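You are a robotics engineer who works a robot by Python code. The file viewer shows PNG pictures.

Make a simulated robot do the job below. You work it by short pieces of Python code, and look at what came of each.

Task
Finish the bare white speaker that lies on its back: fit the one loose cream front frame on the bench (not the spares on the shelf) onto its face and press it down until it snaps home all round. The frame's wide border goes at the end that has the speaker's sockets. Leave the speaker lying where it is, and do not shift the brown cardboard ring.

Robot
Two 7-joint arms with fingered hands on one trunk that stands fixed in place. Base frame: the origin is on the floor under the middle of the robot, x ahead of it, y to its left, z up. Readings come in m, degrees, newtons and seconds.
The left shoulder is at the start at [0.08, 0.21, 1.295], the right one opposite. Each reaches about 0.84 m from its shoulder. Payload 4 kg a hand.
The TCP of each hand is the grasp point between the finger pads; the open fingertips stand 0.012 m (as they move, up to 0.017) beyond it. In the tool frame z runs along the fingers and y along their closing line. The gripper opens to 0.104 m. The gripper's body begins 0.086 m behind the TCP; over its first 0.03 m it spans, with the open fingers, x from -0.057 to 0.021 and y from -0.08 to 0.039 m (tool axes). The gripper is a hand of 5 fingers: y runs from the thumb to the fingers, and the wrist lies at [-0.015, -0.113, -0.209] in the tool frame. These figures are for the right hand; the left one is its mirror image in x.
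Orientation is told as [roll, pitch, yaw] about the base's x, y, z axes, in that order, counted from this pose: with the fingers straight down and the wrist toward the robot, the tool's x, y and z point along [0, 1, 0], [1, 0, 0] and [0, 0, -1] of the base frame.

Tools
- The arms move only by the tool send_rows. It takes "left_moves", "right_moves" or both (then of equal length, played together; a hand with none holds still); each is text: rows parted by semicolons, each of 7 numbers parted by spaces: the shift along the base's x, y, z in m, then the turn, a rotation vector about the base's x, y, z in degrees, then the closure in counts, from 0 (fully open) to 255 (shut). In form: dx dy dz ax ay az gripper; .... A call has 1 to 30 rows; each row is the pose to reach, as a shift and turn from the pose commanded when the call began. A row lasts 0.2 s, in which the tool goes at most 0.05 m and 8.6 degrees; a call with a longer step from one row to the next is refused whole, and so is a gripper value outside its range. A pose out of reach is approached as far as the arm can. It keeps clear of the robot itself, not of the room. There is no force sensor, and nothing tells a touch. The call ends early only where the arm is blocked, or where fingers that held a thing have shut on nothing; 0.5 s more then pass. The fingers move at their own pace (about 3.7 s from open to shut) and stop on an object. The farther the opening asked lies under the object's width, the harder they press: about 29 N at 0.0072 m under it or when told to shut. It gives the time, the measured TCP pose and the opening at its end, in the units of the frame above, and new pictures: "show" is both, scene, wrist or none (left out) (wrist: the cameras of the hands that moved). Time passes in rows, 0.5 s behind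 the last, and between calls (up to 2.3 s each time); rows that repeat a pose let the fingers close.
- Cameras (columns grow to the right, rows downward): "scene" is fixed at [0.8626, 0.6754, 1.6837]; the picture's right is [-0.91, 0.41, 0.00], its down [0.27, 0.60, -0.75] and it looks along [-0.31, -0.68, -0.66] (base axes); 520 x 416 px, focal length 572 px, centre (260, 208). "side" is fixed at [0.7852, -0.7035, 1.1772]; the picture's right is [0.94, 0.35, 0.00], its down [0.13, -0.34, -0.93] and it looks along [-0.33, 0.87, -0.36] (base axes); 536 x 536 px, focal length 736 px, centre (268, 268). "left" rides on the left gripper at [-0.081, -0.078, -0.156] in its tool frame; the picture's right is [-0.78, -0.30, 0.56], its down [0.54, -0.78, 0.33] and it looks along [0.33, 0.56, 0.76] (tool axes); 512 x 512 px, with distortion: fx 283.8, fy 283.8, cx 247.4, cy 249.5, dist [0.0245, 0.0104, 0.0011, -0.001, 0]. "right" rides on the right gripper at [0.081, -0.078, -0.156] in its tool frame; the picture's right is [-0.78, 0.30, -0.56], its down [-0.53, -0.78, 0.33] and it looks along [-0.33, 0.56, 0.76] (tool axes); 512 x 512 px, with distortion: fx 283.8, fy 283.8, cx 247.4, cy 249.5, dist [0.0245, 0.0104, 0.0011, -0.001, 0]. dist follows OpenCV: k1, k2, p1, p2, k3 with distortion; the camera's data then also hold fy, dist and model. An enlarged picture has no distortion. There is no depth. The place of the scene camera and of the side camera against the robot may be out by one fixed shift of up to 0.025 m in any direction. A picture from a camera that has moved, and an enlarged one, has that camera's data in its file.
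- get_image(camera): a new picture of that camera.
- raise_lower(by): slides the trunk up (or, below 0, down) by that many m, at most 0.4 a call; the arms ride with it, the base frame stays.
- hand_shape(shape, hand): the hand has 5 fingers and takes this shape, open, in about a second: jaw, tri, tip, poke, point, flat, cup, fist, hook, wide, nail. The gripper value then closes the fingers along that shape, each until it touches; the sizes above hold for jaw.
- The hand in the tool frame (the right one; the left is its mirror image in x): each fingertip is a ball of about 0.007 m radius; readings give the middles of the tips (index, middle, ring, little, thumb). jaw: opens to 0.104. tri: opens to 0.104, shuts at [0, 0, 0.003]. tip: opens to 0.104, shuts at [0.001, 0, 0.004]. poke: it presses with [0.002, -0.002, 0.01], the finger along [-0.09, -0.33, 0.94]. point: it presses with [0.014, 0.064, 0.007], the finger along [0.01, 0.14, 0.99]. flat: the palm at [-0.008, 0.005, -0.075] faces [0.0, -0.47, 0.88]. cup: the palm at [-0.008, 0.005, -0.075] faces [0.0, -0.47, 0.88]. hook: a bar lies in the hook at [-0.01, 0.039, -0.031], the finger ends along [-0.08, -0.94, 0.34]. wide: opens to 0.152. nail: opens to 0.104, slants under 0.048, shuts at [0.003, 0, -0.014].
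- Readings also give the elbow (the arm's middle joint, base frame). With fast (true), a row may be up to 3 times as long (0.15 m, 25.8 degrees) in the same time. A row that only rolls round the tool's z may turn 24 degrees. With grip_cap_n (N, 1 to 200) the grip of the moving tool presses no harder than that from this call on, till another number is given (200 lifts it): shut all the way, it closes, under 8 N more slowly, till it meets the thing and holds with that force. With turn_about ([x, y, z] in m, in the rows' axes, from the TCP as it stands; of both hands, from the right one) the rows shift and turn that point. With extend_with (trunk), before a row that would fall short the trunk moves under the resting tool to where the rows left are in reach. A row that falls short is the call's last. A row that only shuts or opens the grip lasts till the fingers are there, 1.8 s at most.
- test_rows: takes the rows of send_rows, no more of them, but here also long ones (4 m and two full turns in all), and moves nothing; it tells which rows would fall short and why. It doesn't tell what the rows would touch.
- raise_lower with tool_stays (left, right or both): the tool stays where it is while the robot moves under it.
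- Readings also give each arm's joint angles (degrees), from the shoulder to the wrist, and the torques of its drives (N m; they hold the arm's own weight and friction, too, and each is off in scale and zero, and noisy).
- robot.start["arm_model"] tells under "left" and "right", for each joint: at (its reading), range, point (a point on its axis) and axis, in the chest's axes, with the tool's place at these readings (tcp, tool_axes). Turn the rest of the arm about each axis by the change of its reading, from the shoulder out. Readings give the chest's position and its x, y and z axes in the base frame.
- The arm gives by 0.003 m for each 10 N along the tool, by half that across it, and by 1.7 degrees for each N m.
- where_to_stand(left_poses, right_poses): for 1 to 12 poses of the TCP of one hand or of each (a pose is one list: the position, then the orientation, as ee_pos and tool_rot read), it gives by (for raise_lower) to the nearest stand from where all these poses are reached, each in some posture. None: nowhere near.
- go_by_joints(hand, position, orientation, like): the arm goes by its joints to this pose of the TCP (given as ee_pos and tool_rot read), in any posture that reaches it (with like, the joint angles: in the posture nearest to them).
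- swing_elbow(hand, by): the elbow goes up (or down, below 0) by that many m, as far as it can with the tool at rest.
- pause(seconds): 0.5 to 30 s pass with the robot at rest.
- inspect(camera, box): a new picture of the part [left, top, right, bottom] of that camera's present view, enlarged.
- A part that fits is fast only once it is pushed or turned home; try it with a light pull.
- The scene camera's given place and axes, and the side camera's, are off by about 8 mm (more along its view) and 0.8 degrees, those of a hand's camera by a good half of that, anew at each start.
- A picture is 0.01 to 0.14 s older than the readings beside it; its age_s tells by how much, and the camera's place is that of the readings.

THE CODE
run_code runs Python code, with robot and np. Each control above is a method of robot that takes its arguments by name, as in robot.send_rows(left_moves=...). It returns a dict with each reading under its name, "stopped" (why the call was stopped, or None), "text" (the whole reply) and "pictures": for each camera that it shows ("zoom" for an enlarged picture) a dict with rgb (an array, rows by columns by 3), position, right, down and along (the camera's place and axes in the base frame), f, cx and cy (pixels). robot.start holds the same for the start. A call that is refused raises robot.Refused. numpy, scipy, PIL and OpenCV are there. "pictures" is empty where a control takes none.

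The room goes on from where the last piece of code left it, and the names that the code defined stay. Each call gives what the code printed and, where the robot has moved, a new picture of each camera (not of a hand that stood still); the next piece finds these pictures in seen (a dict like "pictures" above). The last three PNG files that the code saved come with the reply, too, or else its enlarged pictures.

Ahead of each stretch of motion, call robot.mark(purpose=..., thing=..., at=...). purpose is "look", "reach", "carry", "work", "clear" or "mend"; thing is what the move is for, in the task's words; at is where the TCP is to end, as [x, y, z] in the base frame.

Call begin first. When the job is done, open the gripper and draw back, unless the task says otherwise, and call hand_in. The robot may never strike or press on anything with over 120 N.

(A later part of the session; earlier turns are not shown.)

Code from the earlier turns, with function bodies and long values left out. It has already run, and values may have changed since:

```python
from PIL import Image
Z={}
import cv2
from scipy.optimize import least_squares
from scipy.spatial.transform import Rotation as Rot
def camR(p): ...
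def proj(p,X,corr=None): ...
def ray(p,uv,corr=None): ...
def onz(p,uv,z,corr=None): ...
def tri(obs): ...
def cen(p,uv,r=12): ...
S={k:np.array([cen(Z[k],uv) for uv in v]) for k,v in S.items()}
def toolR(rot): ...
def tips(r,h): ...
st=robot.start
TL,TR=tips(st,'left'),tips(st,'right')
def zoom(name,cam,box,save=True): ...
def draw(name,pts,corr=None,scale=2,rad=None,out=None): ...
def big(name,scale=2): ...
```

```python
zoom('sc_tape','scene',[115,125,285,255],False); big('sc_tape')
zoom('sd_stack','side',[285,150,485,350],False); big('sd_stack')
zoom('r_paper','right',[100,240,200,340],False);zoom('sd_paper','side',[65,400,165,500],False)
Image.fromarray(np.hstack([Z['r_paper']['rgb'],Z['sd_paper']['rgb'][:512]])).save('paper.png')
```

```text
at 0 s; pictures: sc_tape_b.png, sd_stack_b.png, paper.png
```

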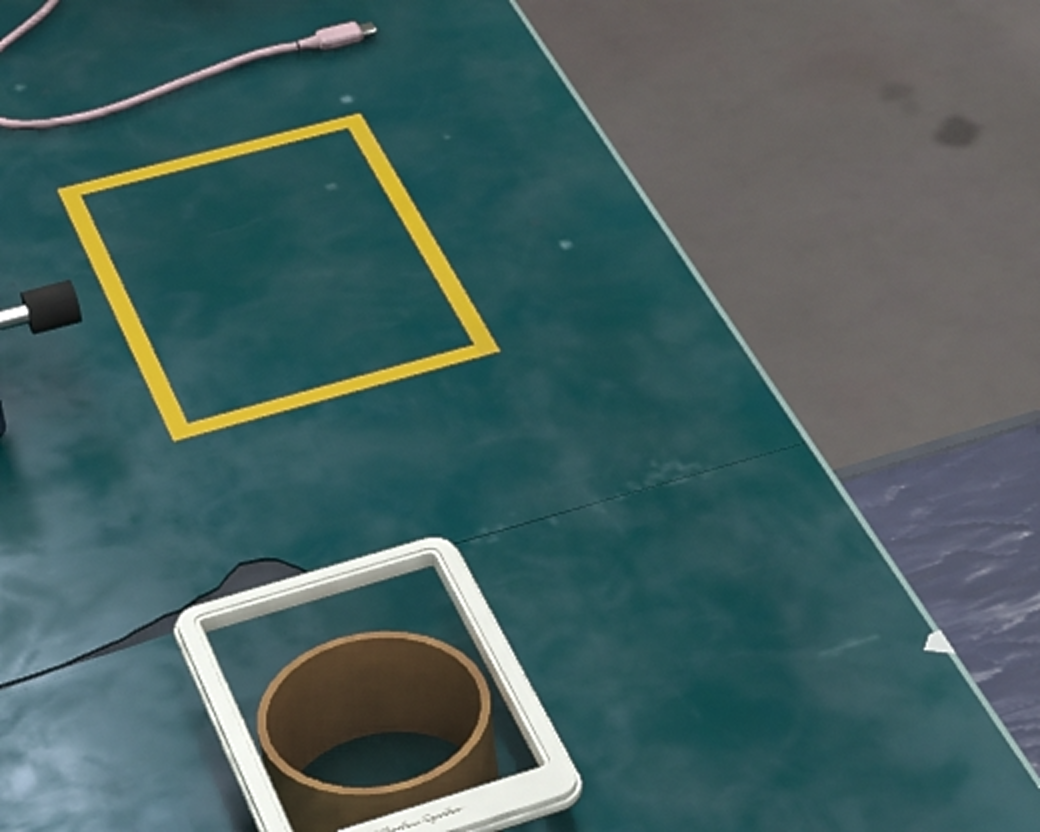

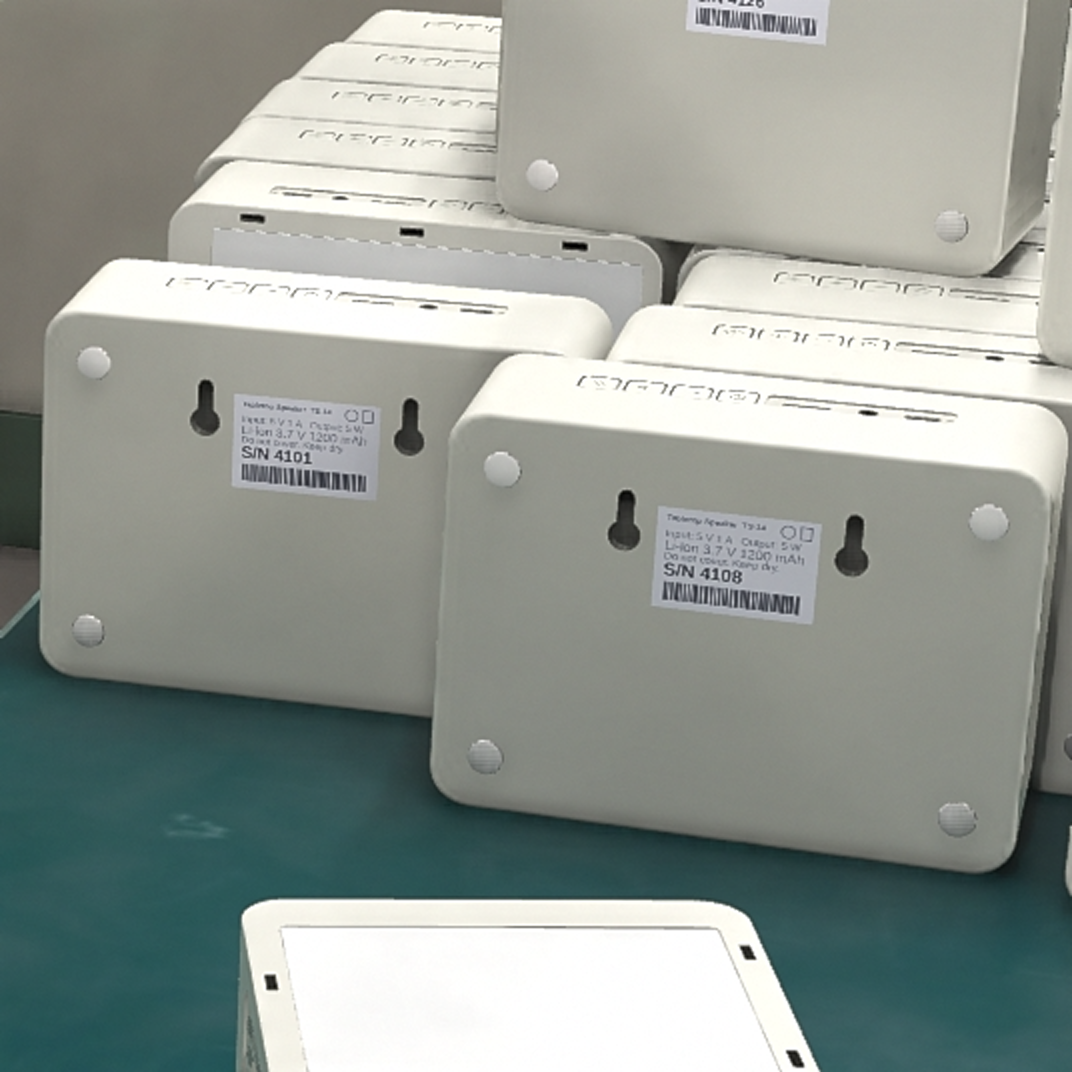

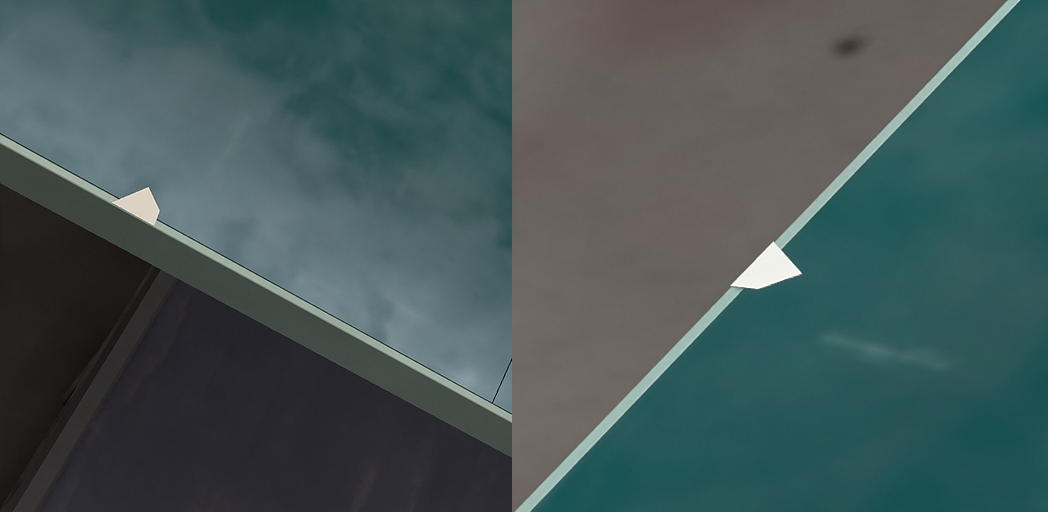

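```python
OBS=[]  # (point name, picture name, uv, sigma px)
def add(pn,im,uv,s=1.0,sc=2): OBS.append((pn,im,np.array(uv,float)/sc,s))
for k in S:
    for n,uv in zip(['A1','A2','A3','B1','B2','B3'],S[k]): add(n,k,uv,0.5,1)
for k,v in {'sc_spk':[(112,141),(261.5,277.5),(388.5,180),(238.5,56)],'sd_spk':[None,(371.5,83),(79,81.5),(118.5,285)],'l_spk':[(251.5,63.5),(65,294.5),(228.5,365.5),(452.5,99.5)],'r_spk':[(450.5,227),(158.5,85),(95,229.5),(417.5,364.5)]}.items():
    for n,uv in zip(['P1','P2','P3','P4'],v):
        if uv: add(n,k,uv,1.0,1)
add('tape','sc_tape',(500,350));add('tape','r_tips',(488,455))
add('tape2','sc_tape',(475,345));add('tape2','r_tips',(506,447))
add('seam','sc_tape',(803,444));add('seam','r_tips',(207,530));add('seam','r_paper',(493,403),1,1)
add('pap1','r_paper',(149,187),1,1);add('pap1','sd_paper',(802-512,274),1,1);add('pap1','sc_tape',(923,650))
add('pap2','r_paper',(113,204),1,1);add('pap2','sd_paper',(774-512,241),1,1);add('pap2','sc_tape',(956,654),1.5)
add('pap3','r_paper',(154,225),1,1);add('pap3','sd_paper',(731-512,286),1,1);add('pap3','sc_tape',(940,629),1.5)
add('ft1','sd_stack',(88,631));add('ft1','l_tips',(657,645))
add('ft2','sd_stack',(957,820));add('ft2','l_tips',(554,42),1.5)
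add('ft3','sd_stack',(485,757));add('ft3','l_tips',(654,263))
add('ft4','sd_stack',(93,362));add('ft4','l_tips',(517,621),1.5)
add('lb1','sd_stack',(232,487));add('lb1','l_tips',(535,514))
add('lb2','sd_stack',(380,407));add('lb2','l_tips',(449,393))
add('lb3','sd_stack',(652,605));add('lb3','l_tips',(548,136))
# frame: ends of the lettering, inner corners
add('txtR','sc_frm',(636,562),1.5);add('txtR','sd_frm',(606,362),1.5);add('txtR','r_frm',(251,309),1.5);add('txtR','l_frm',(398,280),2,1)
add('F3','sc_frm',(752,500),2);add('F3','sd_frm',(393,358),2);add('F3','r_frm',(212,452),2)
add('F2','sc_frm',(400,610),2);add('F2','sd_frm',(943,465),2);add('F2','r_frm',(412,177),2);add('F2','l_frm',(228,149),3,1)
add('F1','sc_frm',(260,292),2);add('F1','sd_frm',(772,964),2);add('F1','r_frm',(880,545),2)
add('F4','sc_frm',(596,195),2);add('F4','sd_frm',(123,808),2);add('F4','r_frm',(742,828),2)
# hand pins (tool frame of right hand, mirrored for left)
HOBS=[]
def addh(pn,hand,im,uv,s=1.,sc=2,r=st): HOBS.append((pn,hand,im,np.array(uv,float)/sc,s,np.array(r[hand+'_ee_pos']),toolR(r[hand+'_tool_rot'])))
for n,uv in zip(['tIP','iPIP','iDIP','mPIP','mDIP'],[(144,606),(716,537),(774,699),(880,492),(891,684)]): addh(n,'left','sd_lh',uv)
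for n,uv in zip(['tIP','iPIP','iDIP','mPIP','mDIP'],[(848,428),(375,474),(322,601),(226,422),(212,569)]): addh(n,'right','sc_rh',uv)
for n,uv in zip(['tIP','iPIP','iDIP'],[(314,822),(578,93),(505,128)]): addh(n,'right','r_tips',uv)
for n,uv in zip(['tIP','iPIP','iDIP'],[(706,845),(445,127),(515,157)]): addh(n,'left','l_tips',uv)
KN={'ti':[0.006,0.0585,0.003],'tm':[-0.011,0.059,0.004],'tr':[-0.028,0.06,0],'tl':[-0.043,0.057,-0.019],'tt':[0,-0.0597,0.002]}
addh('tt','left','sd_lh',(140,724),2);addh('ti','left','sd_lh',(826,790),2)
addh('tt','right','sc_rh',(843,500),2);addh('ti','right','sc_rh',(274,664),2)
addh('tt','left','sc_lh',(886,305),2.5);addh('tl','left','sc_lh',(412,650),2.5)
addh('ti','right','sd_rh',(305,808),6)
for n,uv in zip(['ti','tm','tr','tt'],[(498,160),(568,212),(650,253),(277,905)]): addh(n,'right','r_tips',uv,3)
for n,uv in zip(['ti','tm','tr','tt'],[(520,187),(452,240),(371,277),(740,925)]): addh(n,'left','l_tips',uv,3)
CAMS=['scene','side','left','right']
LEVEL=[['A1','A2','A3','B1','B2','B3'],['tape','tape2','seam','pap1']]
def bundle(verbose=True):
    pn=sorted({o[0] for o in OBS}); hn=sorted({o[0] for o in HOBS}-set(KN))
    X0=[tri([(Z[o[1]],o[2]) for o in OBS if o[0]==n]) for n in pn]
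    x0=np.concatenate([np.zeros(27),np.ravel(X0),np.zeros(3*len(hn))])
    def un(x):
        C={c:x[6*i:6*i+6] for i,c in enumerate(CAMS)}
        P=dict(zip(pn,x[27:27+3*len(pn)].reshape(-1,3))); H=dict(zip(hn,x[27+3*len(pn):].reshape(-1,3))); H.update({k:np.array(v) for k,v in KN.items()})
        return C,x[24:27],P,H
    def res(x):
        C,sh,P,H=un(x); r=[]
        for n,im,uv,s in OBS: r+=list((proj(Z[im],P[n],C[Z[im]['cam']])[0]-uv)/s)
        for n,h,im,uv,s,t,R in HOBS:
            q=H[n]*([-1,1,1] if h=='left' else [1,1,1]); r+=list((proj(Z[im],t+R@q,C[Z[im]['cam']])[0]-uv)/s)
        for c in CAMS:
            if c in('scene','side'):
                r+=list((C[c][:3]-camR(st['pictures'][c])@sh)/[.005,.005,.008])+list(C[c][3:]/np.radians(.5))
            else: r+=list(C[c][:3]/[.003,.003,.005])+list(C[c][3:]/np.radians(.3))
        r+=list(sh/0.012)
        for L in LEVEL:
            z=np.array([P[n][2] for n in L]); r+=list((z-z.mean())/0.0003)
        return np.array(r)
    o=least_squares(res,x0,loss='soft_l1',x_scale=0.001)
    C,sh,P,H=un(o.x); cov=np.linalg.inv(o.jac.T@o.jac); sd=np.sqrt(np.diag(cov))
    if verbose:
        print('cost',o.cost,len(o.fun),'shift',sh)
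        for i,c in enumerate(CAMS): print(c,C[c][:3],np.degrees(C[c][3:]),'+-',sd[6*i:6*i+3],np.degrees(sd[6*i+3:6*i+6]))
        for i,n in enumerate(pn): print(n,P[n],sd[27+3*i:30+3*i])
        print({n:H[n] for n in hn})
        allo=[(a[0],a[1]) for a in OBS]+[(a[0],a[2]) for a in HOBS]
        for i,a in enumerate(allo):
            if np.abs(o.fun[2*i:2*i+2]).max()>2: print('big',a,o.fun[2*i:2*i+2])
    return C,P,H
C,P,H=bundle()
```

```text
cost 17.79275777135365 271 shift [ 0.0039 -0.0089 -0.0141]
scene [-0.0062  0.0067  0.0185] [ 0.0868  0.1998 -0.178 ] +- [0.0024 0.0022 0.0018] [0.1096 0.128  0.0843]
side [ 0.0022  0.0175 -0.0077] [-0.0318 -0.4126 -0.0061] +- [0.0014 0.0016 0.0014] [0.0935 0.0901 0.1106]
left [-0.0033 -0.0033 -0.0022] [-0.6886 -0.1414  0.1346] +- [0.0005 0.0007 0.0007] [0.1299 0.1153 0.089 ]
right [ 0.0017 -0.0017  0.0002] [-0.1365  0.2268  0.1406] +- [0.0005 0.0006 0.0006] [0.1136 0.1101 0.0661]
A1 [ 0.7342 -0.0462  0.8038] [0.0007 0.0005 0.0008]
A2 [ 0.7178 -0.001   0.8038] [0.0007 0.0005 0.0008]
A3 [0.7013 0.0442 0.8037] [0.0007 0.0005 0.0007]
B1 [ 0.6344 -0.0665  0.8039] [0.0006 0.0004 0.0007]
B2 [ 0.6282 -0.0496  0.8039] [0.0006 0.0004 0.0007]
B3 [ 0.6118 -0.0043  0.8038] [0.0006 0.0004 0.0007]
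F1 [ 0.7146 -0.2835  0.803 ] [0.001  0.0009 0.0011]
F2 [ 0.7145 -0.1628  0.8031] [0.0009 0.0007 0.001 ]
F3 [ 0.6261 -0.1634  0.8032] [0.0008 0.0007 0.001 ]
F4 [ 0.6258 -0.2839  0.8037] [0.0009 0.0008 0.001 ]
P1 [ 0.7369 -0.0665  0.8046] [0.0009 0.0006 0.001 ]
P2 [0.6932 0.0542 0.8035] [0.0007 0.0006 0.0008]
P3 [0.6063 0.0225 0.8038] [0.0006 0.0005 0.0007]
P4 [ 0.6502 -0.098   0.8039] [0.0007 0.0005 0.0008]
ft1 [0.4851 0.2722 0.7639] [0.0007 0.0012 0.001 ]
ft2 [0.7285 0.2234 0.7639] [0.0008 0.0017 0.0011]
ft3 [0.6092 0.2213 0.7641] [0.0007 0.001  0.0009]
ft4 [0.4848 0.2723 0.8426] [0.0007 0.0012 0.0009]
lb1 [0.5249 0.2743 0.8108] [0.0007 0.0011 0.0009]
lb2 [0.5642 0.2765 0.8373] [0.0007 0.0011 0.0008]
lb3 [0.6489 0.2228 0.811 ] [0.0007 0.001  0.0009]
pap1 [ 0.4587 -0.2121  0.7498] [0.0007 0.0005 0.0008]
pap2 [ 0.449  -0.2055  0.75  ] [0.0007 0.0005 0.0008]
pap3 [ 0.4489 -0.2195  0.7498] [0.0007 0.0005 0.0008]
seam [ 0.4516 -0.3436  0.7496] [0.0009 0.0007 0.0009]
tape [ 0.5446 -0.4523  0.7497] [0.0011 0.0012 0.0009]
tape2 [ 0.553  -0.46    0.7497] [0.0011 0.0013 0.0009]
txtR [ 0.659  -0.1542  0.8045] [0.0008 0.0006 0.0009]
{'iDIP': array([ 0.0139,  0.0525, -0.012 ]), 'iPIP': array([ 0.0164,  0.044 , -0.0364]), 'mDIP': array([-0.0042,  0.0654, -0.0121]), 'mPIP': array([-0.0027,  0.0635, -0.0414]), 'tIP': array([ 0.0099, -0.0536, -0.0191])}
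at 0 s; pictures: none, as the robot has not moved
```

```python
from PIL import ImageDraw
def Rz(a): return Rot.from_euler('z',a,degrees=True).as_matrix()
def rect(name,c,yaw,z,hw=0.07,hl=0.09,res=0.0002,grid=True):
    p=Z[name]; u=np.arange(-hw,hw,res)+res/2; v=np.arange(hl,-hl,-res)-res/2
    U,V=np.meshgrid(u,v); X=np.stack([U.ravel(),V.ravel(),0*U.ravel()],1)@Rz(yaw).T+[c[0],c[1],z]
    uv=(proj(p,X,C[p['cam']])-0.5).astype(np.float32).reshape(U.shape+(2,))
    im=cv2.remap(p['rgb'],uv[...,0],uv[...,1],cv2.INTER_CUBIC)
    if grid:
        I=Image.fromarray(im); d=ImageDraw.Draw(I)
        for a in np.arange(-0.1,0.101,0.01):
            for b in np.arange(-0.1,0.101,0.01):
                x=(a+hw)/res;y=(hl-b)/res; d.line([x-2,y,x+2,y],fill=(255,0,0));d.line([x,y-2,x,y+2],fill=(255,0,0))
        im=np.array(I)
    return im
d=(P['A3']-P['A1'])+(P['B3']-P['B1']); syaw=np.degrees(np.arctan2(-d[0],d[1])); print(syaw)
ux=Rz(syaw)[:,0]; w=(P['A2']-P['B2'])@ux; sc=P['A2']-ux*w/2; print(w,sc)
for n in ['A1','A2','A3','B1','B2','B3','P1','P2','P3','P4']: print(n,(P[n]-sc)@Rz(syaw))
Image.fromarray(np.hstack([rect(n,sc,syaw,0.8038) for n in ['sc_spk','r_spk']])).save('a.png')
fc=np.array([0.6702,-0.2185]); fyaw=0
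Image.fromarray(np.hstack([rect(n,fc,fyaw,0.8045) for n in ['sc_frm','r_frm']])).save('b.png')
Image.fromarray(np.hstack([rect('sd_frm',fc,fyaw,0.8045),rect('sd_spk',sc,syaw,0.8038)])).save('c.png')
```

```text
19.959416216412034
0.10073608658230834 [ 0.6704 -0.0182  0.8038]
A1 [ 0.0504 -0.0481  0.    ]
A2 [0.0504 0.     0.    ]
A3 [ 0.0504  0.0481 -0.    ]
B1 [-0.0504 -0.0331  0.0001]
B2 [-0.0504 -0.0151  0.0001]
B3 [-0.0504  0.0331  0.0001]
P1 [ 0.046  -0.068   0.0008]
P2 [ 0.0461  0.0603 -0.0002]
P3 [-0.0464  0.0602  0.    ]
P4 [-0.0463 -0.0681  0.0001]
at 0 s; pictures: a.png, b.png, c.png
```

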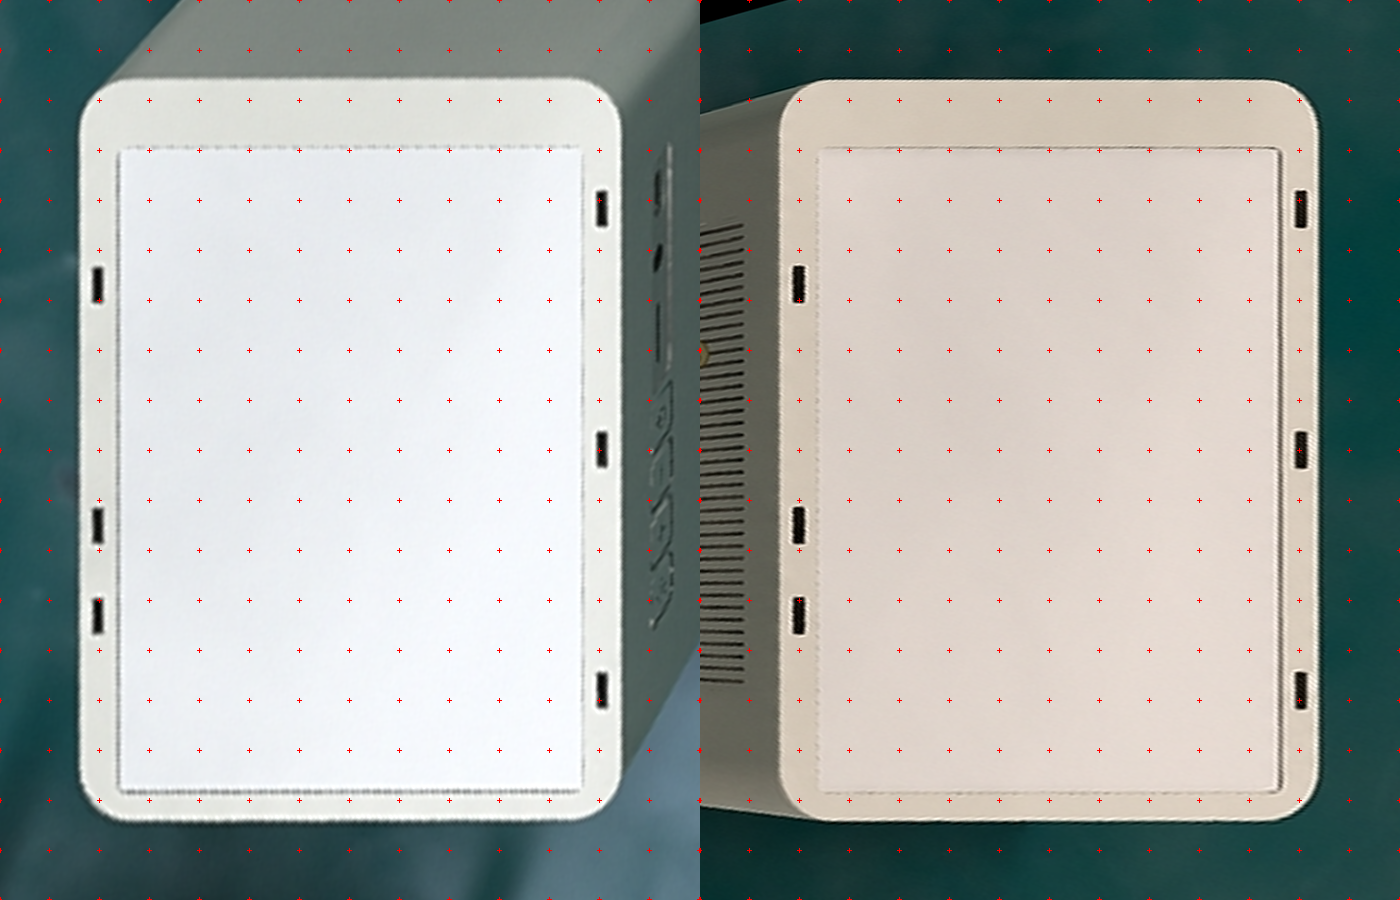

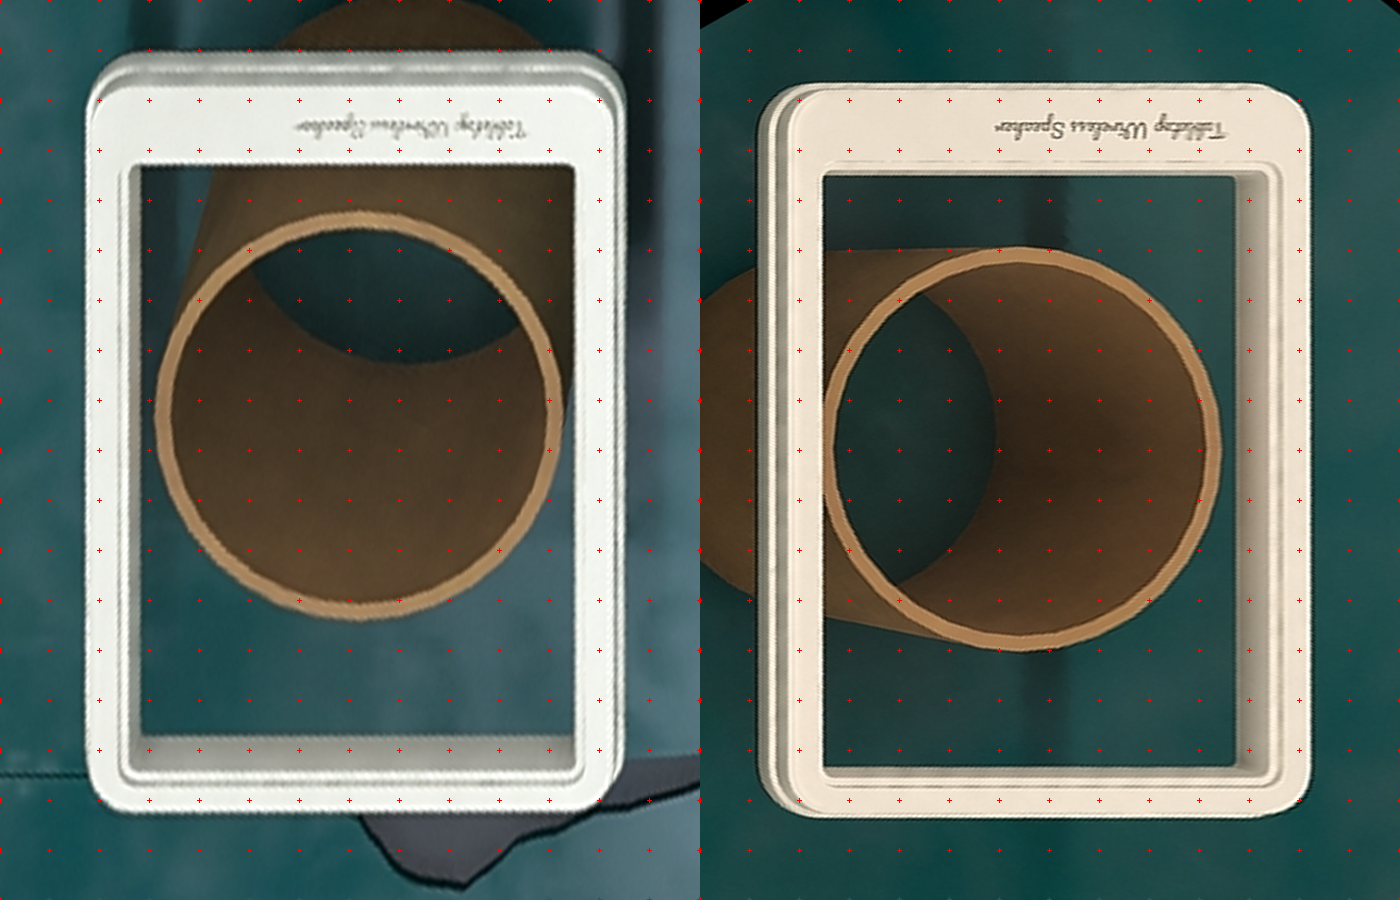

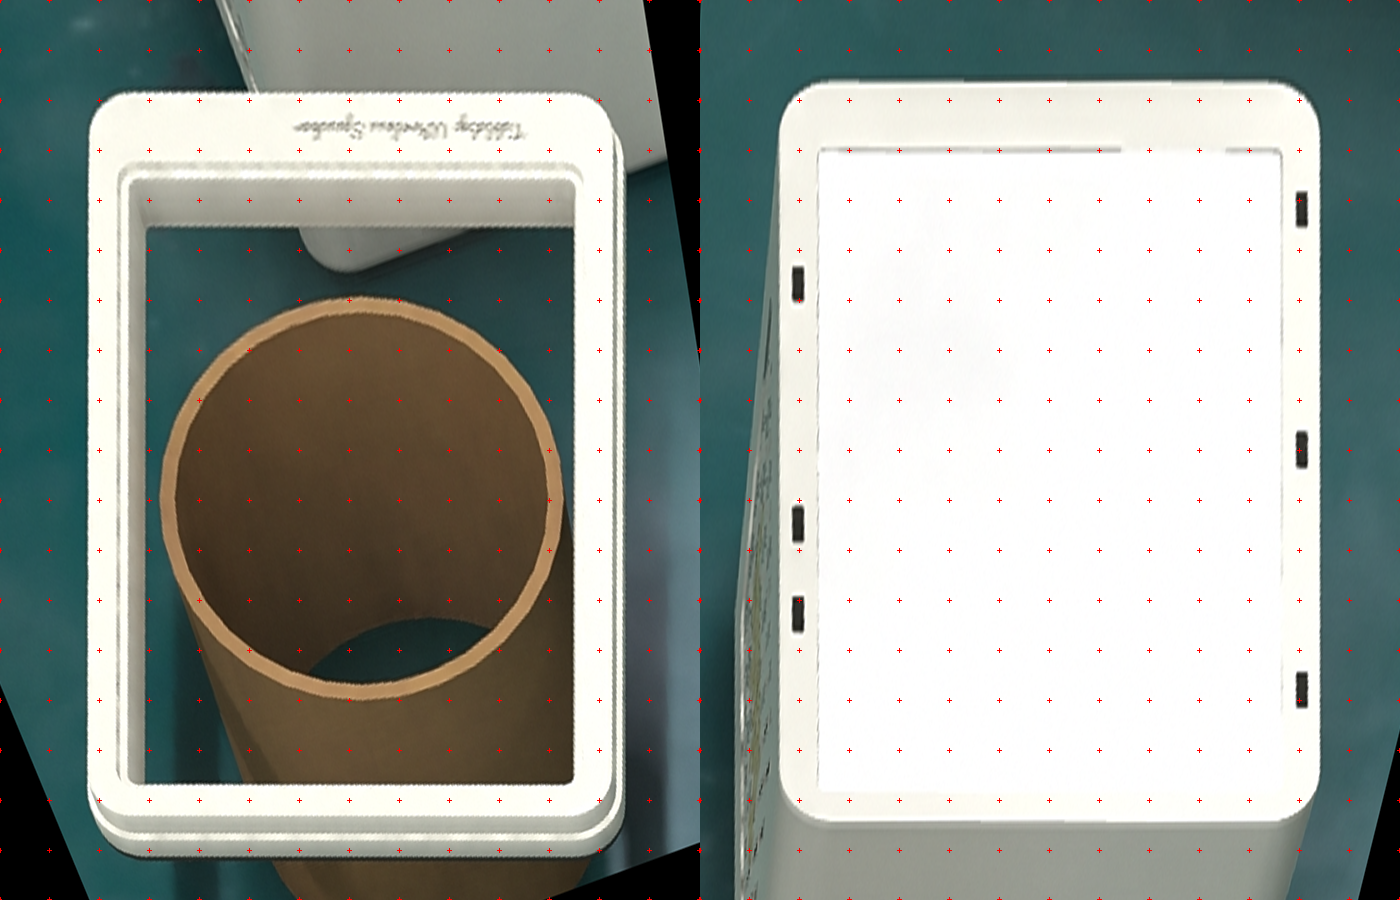

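```python
print(robot.where_to_stand(right_poses=[[0.670,-0.213,0.803,0,0,0],[0.668,-0.013,0.805,0,0,20],[0.65,0.04,0.805,0,0,20],[0.69,-0.06,0.805,0,0,20]])['text'])
p0=np.array(st['right_ee_pos'])
rows=[]
for p,a in [((0.670,-0.213,0.86),0),((0.670,-0.213,0.803),0),((0.670,-0.213,0.84),0),((0.668,-0.013,0.84),20),((0.668,-0.013,0.80),20),((0.65,0.04,0.80),20),((0.69,-0.06,0.80),20)]:
    d=np.array(p)-p0; rows.append(f"{d[0]:.4f} {d[1]:.4f} {d[2]:.4f} 0 0 {a} 0")
print(robot.test_rows(right_moves=';'.join(rows))['text'])
zoom('z1','side',[240,455,320,535],False); zoom('z2','side',[335,456,415,536],False)
Image.fromarray(np.hstack([Z['z1']['rgb'],Z['z2']['rgb']])).save('a.png')
zoom('z3','right',[145,150,215,220],False); big('z3')
```

```text
by: -0.3
every row is in reach
right fingertips at the last pose, as now bent (base frame): [[0.741, -0.034, 0.797], [0.748, -0.049, 0.796], [0.754, -0.065, 0.8], [0.757, -0.08, 0.819], [0.633, -0.079, 0.798]]
at 0 s; pictures: scene, side, a.png, z3_b.png
```

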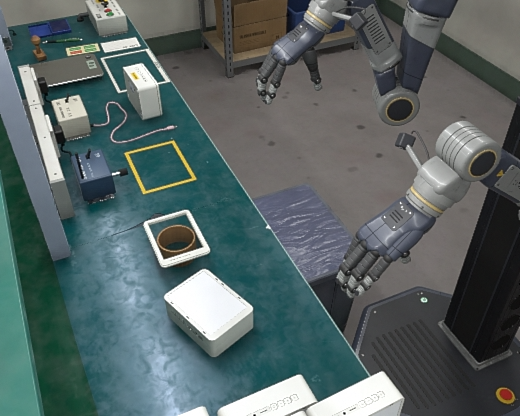

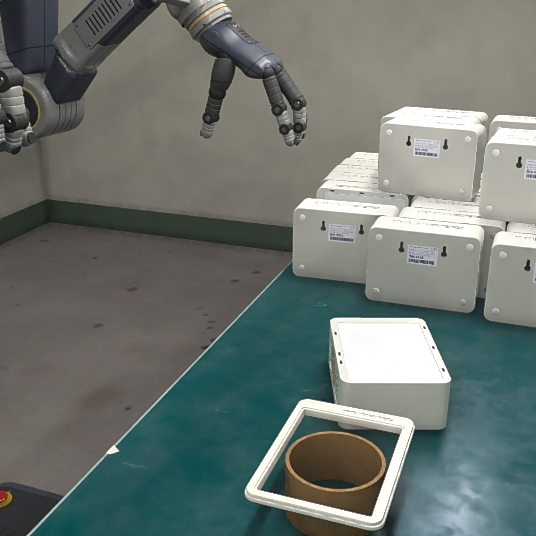

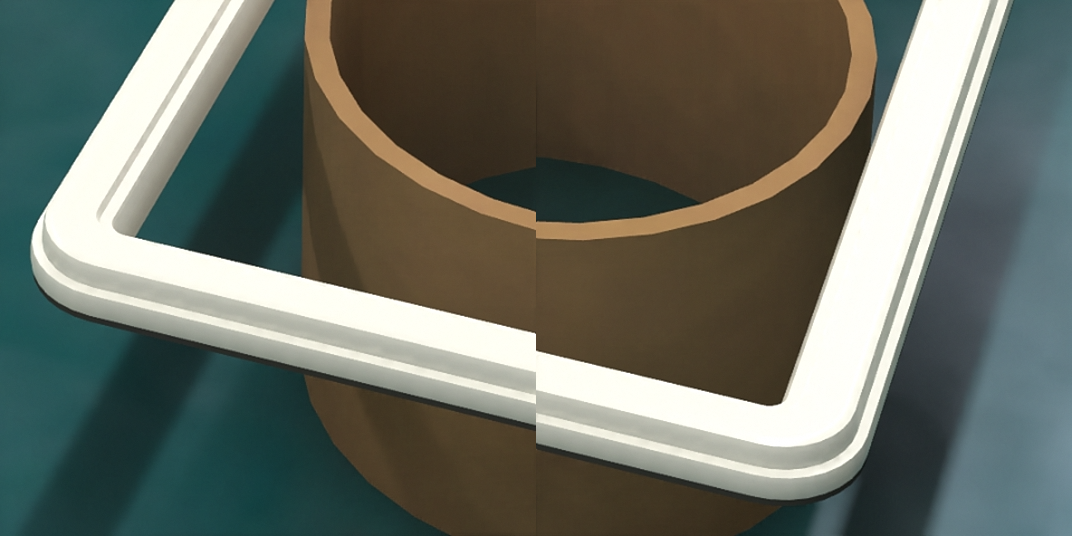

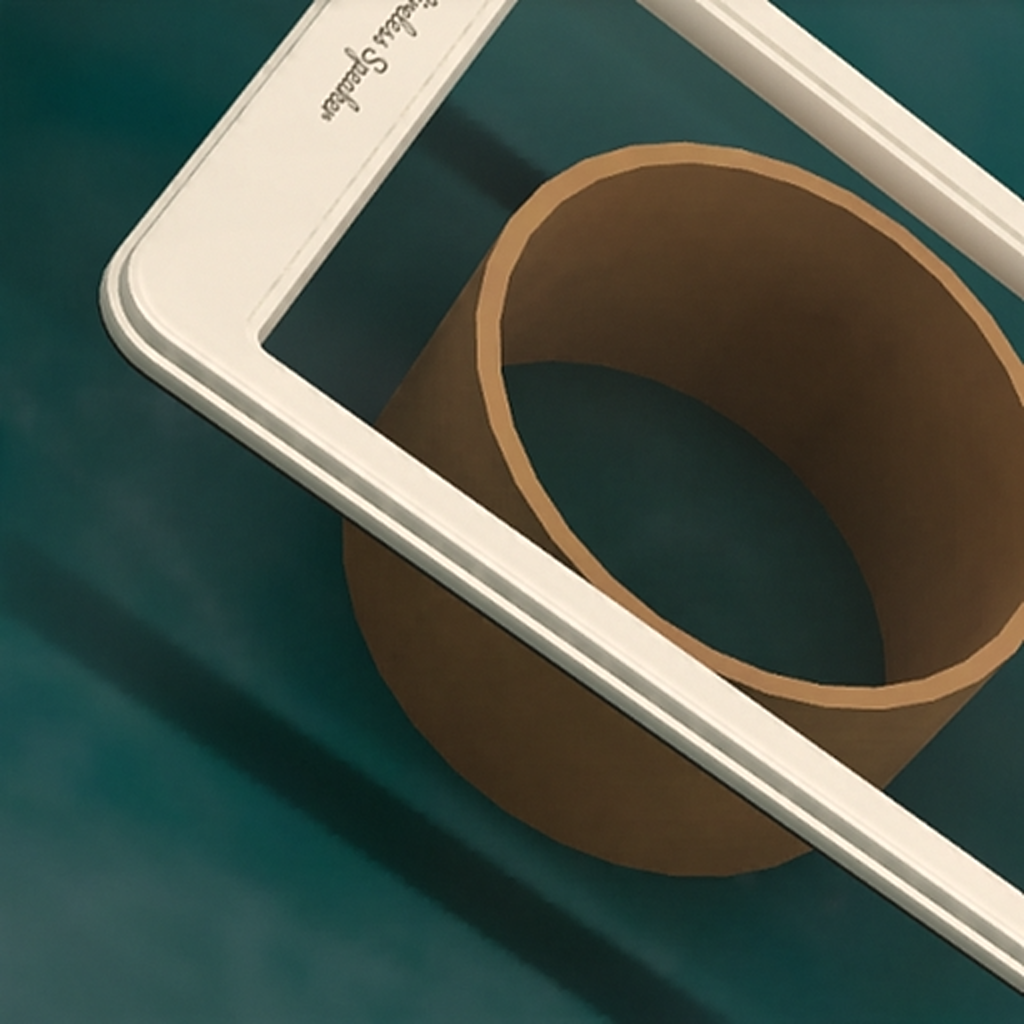

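```python
from scipy.ndimage import map_coordinates, gaussian_filter1d
SH=dict(hw=0.054,hl=0.074,step=0.0015,z1=0.003,t=0.0065,iw=0.0443,ip=0.0555,im=0.065,z2=0.0012,bs=0.002)
def fR(pose): return Rot.from_euler('xyz',pose[3:],degrees=True).as_matrix()
def sidepts(side,off,z,s):
    n=np.array([[1,0,0],[-1,0,0],[0,1,0],[0,-1,0.]])[side]; t=np.array([0,1.,0]) if side<2 else np.array([1.,0,0])
    return n*off+np.outer(s,t)+[0,0,z], n
def cands(sh,side,inner):
    if not inner:
        a=sh['hw'] if side<2 else sh['hl']; return [(a-sh['step'],0),(a,-sh['z1']),(a,-sh['t'])]
    b=[sh['iw'],sh['iw'],sh['ip'],sh['im']][side]; return [(b+sh['bs'],0),(b,-sh['z2']),(b,-sh['t'])]
def measure(name,pose,sh,rad=6,thr=12):
    p=Z[name]; co=C[p['cam']]; R=fR(pose); cam=(ray(p,(0,0),co)[0]-pose[:3])@R; g=p['rgb'].astype(float).min(2); out=[]
    for side in range(4):
        for inner in (0,1):
            s=np.linspace(-0.056,0.046,40) if side<2 else np.linspace(-0.036,0.036,28)
            n=sidepts(side,0,0,s)[1]; cn=cam@n
            cs=cands(sh,side,inner); o=[cn+(a-cn)*cam[2]/(cam[2]-z) for a,z in cs]; k=int(np.argmin(o) if inner else np.argmax(o))
            X=sidepts(side,*cs[k],s)[0]; uv=proj(p,X@R.T+pose[:3],co); uv2=proj(p,(X+n*0.001*(-1 if inner else 1))@R.T+pose[:3],co)
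            t=uv[-1]-uv[0]; t/=np.linalg.norm(t); nn=np.array([-t[1],t[0]]); nn*=np.sign((uv2-uv)[0]@nn)
            for si,q in zip(s,uv):
                if not(rad+4<q[0]<g.shape[1]-rad-4 and rad+4<q[1]<g.shape[0]-rad-4): continue
                ds=np.arange(-rad-3,rad+3.01,0.25)
                pr=np.mean([map_coordinates(g,[q[1]+j*t[1]+ds*nn[1]-.5,q[0]+j*t[0]+ds*nn[0]-.5],order=1) for j in(-1,0,1)],0)
                d=-gaussian_filter1d(pr,3,order=1)*4; i=12+np.argmax(d[12:-12])
                if d[i]>thr and 12<i<len(ds)-13: out.append((name,side,inner,k,si,q+ds[i]*nn,nn))
    return out
def eres(M,pose,sh):
    R=fR(pose); r=[]; G={}
    for m in M: G.setdefault(m[:4],[]).append(m)
    det={}
    for (name,side,inner,k),ms in G.items():
        X=sidepts(side,*cands(sh,side,inner)[k],np.array([m[4] for m in ms]))[0]
        uv=proj(Z[name],X@R.T+pose[:3],C[Z[name]['cam']]); e=((uv-np.array([m[5] for m in ms]))*ms[0][6]).sum(1); r+=list(e); det[(name,side,inner,k)]=(len(e),round(float(np.median(e)),2))
    return np.array(r),det
def fitframe(names,pose,sh,free=(),rads=(8,4,3),thr=12):
    pose=np.array(pose,float); sh=dict(sh); sh0=dict(sh)
    for rad in rads:
        M=sum([measure(n,pose,sh,rad,thr) for n in names],[])
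        def f(x):
            s=dict(sh); s.update(zip(free,x[6:])); return np.concatenate([eres(M,x[:6],s)[0],[(s[k]-sh0[k])/0.0003 for k in free]])
        o=least_squares(f,np.concatenate([pose,[sh[k] for k in free]]),loss='cauchy',f_scale=max(0.5,rad/6),x_scale=[.001]*3+[1]*3+[.001]*len(free))
        pose=o.x[:6]; sh.update(zip(free,o.x[6:]))
    r,det=eres(M,pose,sh)
    return pose,sh,np.median(np.abs(r)),det
fp,SH,e,det=fitframe(['sc_frm','sd_frm','r_frm','l_frm'],[0.6703,-0.2188,0.8045,0,0,0],SH,free=('step','z1','t','iw','ip','im','z2','bs'))
print(fp,{k:round(v,4) for k,v in SH.items()},e); print(det)
```

```text
[ 0.6705 -0.2188  0.8041 -0.0485  0.1957 -0.0573] {'hw': 0.054, 'hl': 0.074, 'step': np.float64(0.0015), 'z1': np.float64(0.0024), 't': np.float64(0.0058), 'iw': np.float64(0.044), 'ip': np.float64(0.0554), 'im': np.float64(0.0645), 'z2': np.float64(0.0021), 'bs': np.float64(0.0016)} 0.1330913159898669
{('sc_frm', 0, 0, 2): (40, 0.79), ('sc_frm', 0, 1, 1): (40, 0.64), ('sc_frm', 1, 0, 1): (40, 0.07), ('sc_frm', 1, 1, 2): (40, -0.19), ('sc_frm', 2, 0, 2): (28, -0.06), ('sc_frm', 2, 1, 0): (28, -0.08), ('sc_frm', 3, 0, 0): (28, -0.02), ('sc_frm', 3, 1, 2): (28, -1.22), ('sd_frm', 0, 1, 1): (40, 0.08), ('sd_frm', 1, 0, 1): (40, -0.03), ('sd_frm', 1, 1, 2): (40, 0.06), ('sd_frm', 2, 0, 0): (28, -0.0), ('sd_frm', 2, 1, 2): (26, -1.71), ('sd_frm', 3, 0, 2): (28, 0.35), ('sd_frm', 3, 1, 0): (28, 0.12), ('r_frm', 0, 0, 0): (40, 0.01), ('r_frm', 0, 1, 2): (40, -1.11), ('r_frm', 1, 0, 2): (40, 0.09), ('r_frm', 1, 1, 0): (40, -0.05), ('r_frm', 2, 0, 1): (28, -0.05), ('r_frm', 2, 1, 2): (28, 0.32), ('r_frm', 3, 0, 1): (28, 0.02), ('r_frm', 3, 1, 2): (28, -0.06), ('l_frm', 0, 0, 0): (8, 0.01), ('l_frm', 0, 1, 2): (12, -2.03), ('l_frm', 2, 0, 2): (28, 0.24), ('l_frm',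 2, 1, 1): (23, -0.09)}
at 0 s; pictures: none, as the robot has not moved
```

```python
SH['ti']=0.0065
def cands(sh,side,inner):
    if not inner:
        a=sh['hw'] if side<2 else sh['hl']; return [(a-sh['step'],0),(a,-sh['z1']),(a,-sh['t'])]
    b=[sh['iw'],sh['iw'],sh['ip'],sh['im']][side]; return [(b+sh['bs'],0),(b,-sh['z2']),(b,-sh['ti'])]
fp,SH,e,det=fitframe(['sc_frm','sd_frm','r_frm','l_frm'],fp,SH,free=('step','z1','t','ti','iw','ip','im','z2','bs'))
print(fp,{k:round(float(v),4) for k,v in SH.items()},e)
def show(r,h='right'):
    print(r['stopped'],'t',r['time_s'],r[h+'_ee_pos'],r[h+'_tool_rot'],'gap',r[h+'_finger_gap'],'chest',r['chest position'])
    print(' tips',r[h+'_fingertips']); print(' q',r[h+'_joint angles'],'tau',r[h+'_joint torques'])
robot.mark(purpose='reach',thing='loose cream front frame',at=[0.6705,-0.213,0.803])
r=robot.hand_shape(shape='wide',hand='right'); show(r)
r=robot.raise_lower(by=-0.10); show(r)
CMD=np.array(r['right_ee_pos']); YAW=0.
def send(wps,**kw):
    # wps: list of (pos, yaw, grip) absolute
    global CMD,YAW,r
    rows=[f"{p[0]-CMD[0]:.5f} {p[1]-CMD[1]:.5f} {p[2]-CMD[2]:.5f} 0 0 {a-YAW:.3f} {g:.0f}" for p,a,g in wps]
    r=robot.send_rows(right_moves=';'.join(rows),**kw); CMD=np.array(wps[-1][0],float); YAW=wps[-1][1]; show(r); return r
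def bez(pts,n):
    pts=[np.array(p,float) for p in pts]; T=np.linspace(0,1,400); Q=[]
    for t in T:
        q=pts
        while len(q)>1: q=[a*(1-t)+b*t for a,b in zip(q,q[1:])]
        Q.append(q[0])
    Q=np.array(Q); L=np.r_[0,np.cumsum(np.linalg.norm(np.diff(Q,axis=0),axis=1))]; L/=L[-1]
    s=np.arange(1,n+1)/n; s=3*s*s-2*s**3
    return [(np.array([np.interp(x,L,Q[:,i]) for i in range(3)]),x) for x in s]
send([(p,0,45*s) for p,s in bez([CMD,[0.655,-0.216,0.93],[0.6705,-0.213,0.835]],13)])
print(tips(r,'right'))
```

```text
[ 0.6704 -0.2188  0.8039 -0.0436  0.1142 -0.0579] {'hw': 0.054, 'hl': 0.074, 'step': 0.0013, 'z1': 0.0024, 't': 0.0056, 'iw': 0.0441, 'ip': 0.0556, 'im': 0.0647, 'z2': 0.002, 'bs': 0.0013, 'ti': 0.0065} 0.19944585775247042
None t 0.9 [0.3733, -0.2667, 1.0585] [0.0, 0.1, 0.0] gap 0.149 chest [0.0025, -0.0006, 1.294]
 tips [[0.0056, 0.0818, -0.0129], [-0.011, 0.0803, -0.0111], [-0.0279, 0.0788, -0.0134], [-0.0453, 0.075, -0.0346], [-0.0007, -0.0822, -0.0142]]
 q [22.9, 14.6, -1.2, 134.8, 14.3, -113.7, -11.6] tau [0.13, 7.83, 0.23, 4.01, 0.19, 1.26, -0.02]
None t 2.7 [0.373, -0.2671, 0.9582] [0.0, 0.1, 0.0] gap 0.1515 chest [0.0027, 0.0002, 1.1956]
 tips [[0.0061, 0.0815, -0.0137], [-0.0113, 0.0831, -0.0135], [-0.0283, 0.0825, -0.0178], [-0.046, 0.077, -0.0355], [0.0007, -0.0847, -0.015]]
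 q [23.1, 14.5, -1.3, 134.9, 14.4, -113.6, -11.7] tau [0.26, 7.78, 0.21, 3.75, 0.13, 1.31, -0.08]
None t 6.3 [0.6683, -0.212, 0.8338] [0.0, 0.1, 0.0] gap 0.1251 chest [0.0035, 0.0007, 1.195]
 tips [[0.0057, 0.0687, -0.003], [-0.0108, 0.0699, -0.0029], [-0.0275, 0.0706, -0.0061], [-0.0435, 0.0679, -0.0268], [-0.0004, -0.0703, -0.0035]]
 q [6.4, 41.9, -8.3, 61.1, 5.0, -65.7, 1.1] tau [0.09, 19.54, 0.5, 7.86, -0.05, 1.14, 0.03]
[[ 0.737  -0.2063  0.8367]
 [ 0.7382 -0.2228  0.8366]
 [ 0.7389 -0.2395  0.8398]
 [ 0.7362 -0.2555  0.8605]
 [ 0.598  -0.2124  0.8374]]
at 6 s; pictures: scene, right, left, side
```

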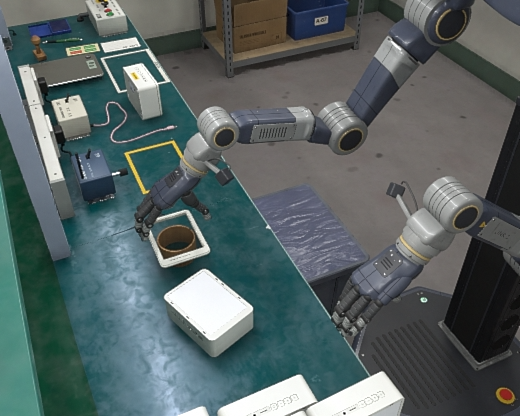

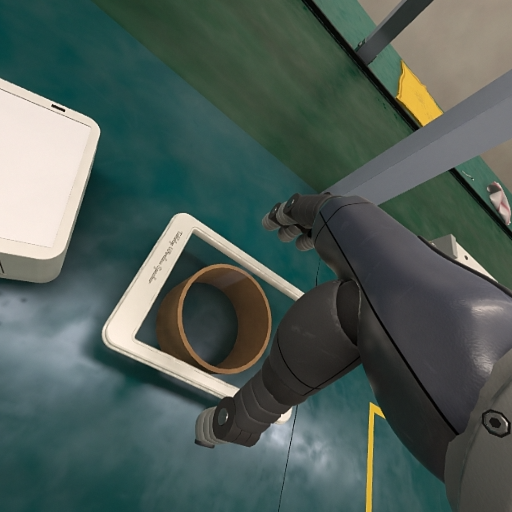

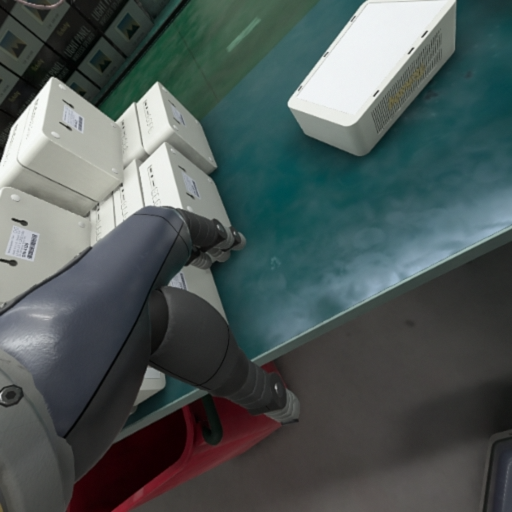

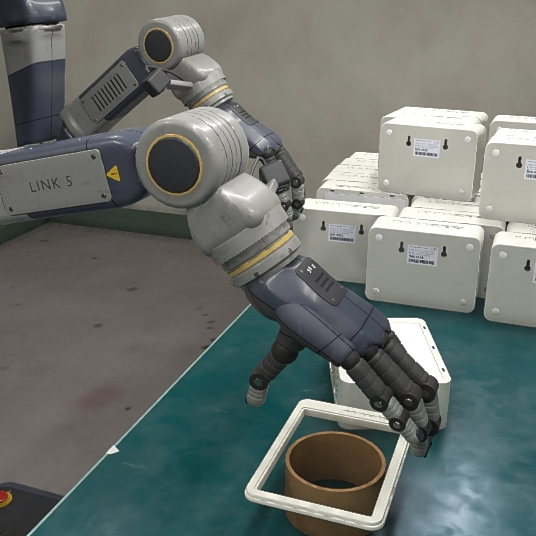

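```python
rr=robot.get_image(camera='right'); print(rr['text'][:600])
zoom('r1','right',[90,195,340,445],False); print(Z['r1']['position'])
f1,_,e,det=fitframe(['r1'],fp,SH); print(f1,e,det)
zoom('sd1','side',[235,336,445,536],False); draw('sd1',tips(r,'right'),C['side'],rad=0.007)
def outline(pose,sh=None,z=None,off=0):
    sh=sh or SH; pts=[]; rr=0.011-off
    for cx,cy,a0 in [(1,1,0),(-1,1,90),(-1,-1,180),(1,-1,270)]:
        for a in np.radians(np.linspace(a0,a0+90,8)): pts.append([cx*(sh['hw']-0.011)+rr*np.cos(a),cy*(sh['hl']-0.011)+rr*np.sin(a),-sh['t'] if z is None else z])
    return np.array(pts)@fR(pose).T+pose[:3]
def overlay(name,polys,out=None,scale=2,pts=None):
    p=Z[name]; im=cv2.resize(p['rgb'],None,fx=scale,fy=scale,interpolation=cv2.INTER_CUBIC)
    for X,col in zip(polys,[(255,0,0),(0,0,255),(255,0,255),(0,200,0)]):
        uv=proj(p,X,C[p['cam']])*scale-0.5; cv2.polylines(im,[np.round(uv*16).astype(np.int32)],True,col,1,cv2.LINE_AA,4)
    if pts is not None:
        for X,uv in zip(pts,proj(p,pts,C[p['cam']])*scale): cv2.circle(im,(int(uv[0]),int(uv[1])),int(0.007*p['f']*scale/np.linalg.norm(X-p['position'])),(255,255,0),1)
    Image.fromarray(im).save((out or name)+'.png')
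overlay('r1',[outline(fp),outline(fp,z=0,off=0.0013)],pts=tips(r,'right'))
sp=np.array([sc[0],sc[1],0.8038,0,0,syaw])
zoom('r1s','right',[0,70,220,290],False); overlay('r1s',[outline(sp,z=0)])
```

```text
taken
[ 0.5912 -0.1299  0.9878]
[ 0.6717 -0.2189  0.8007  0.2786 -2.4732  0.168 ] 0.20664077401750558 {('r1', 0, 0, 0): (40, -0.2), ('r1', 0, 1, 2): (40, -0.04), ('r1', 1, 0, 2): (26, 0.29), ('r1', 1, 1, 1): (29, 0.48), ('r1', 2, 0, 2): (28, -0.01), ('r1', 2, 1, 1): (28, -0.01)}
at 6 s; pictures: sd1.png, r1.png, r1s.png
```

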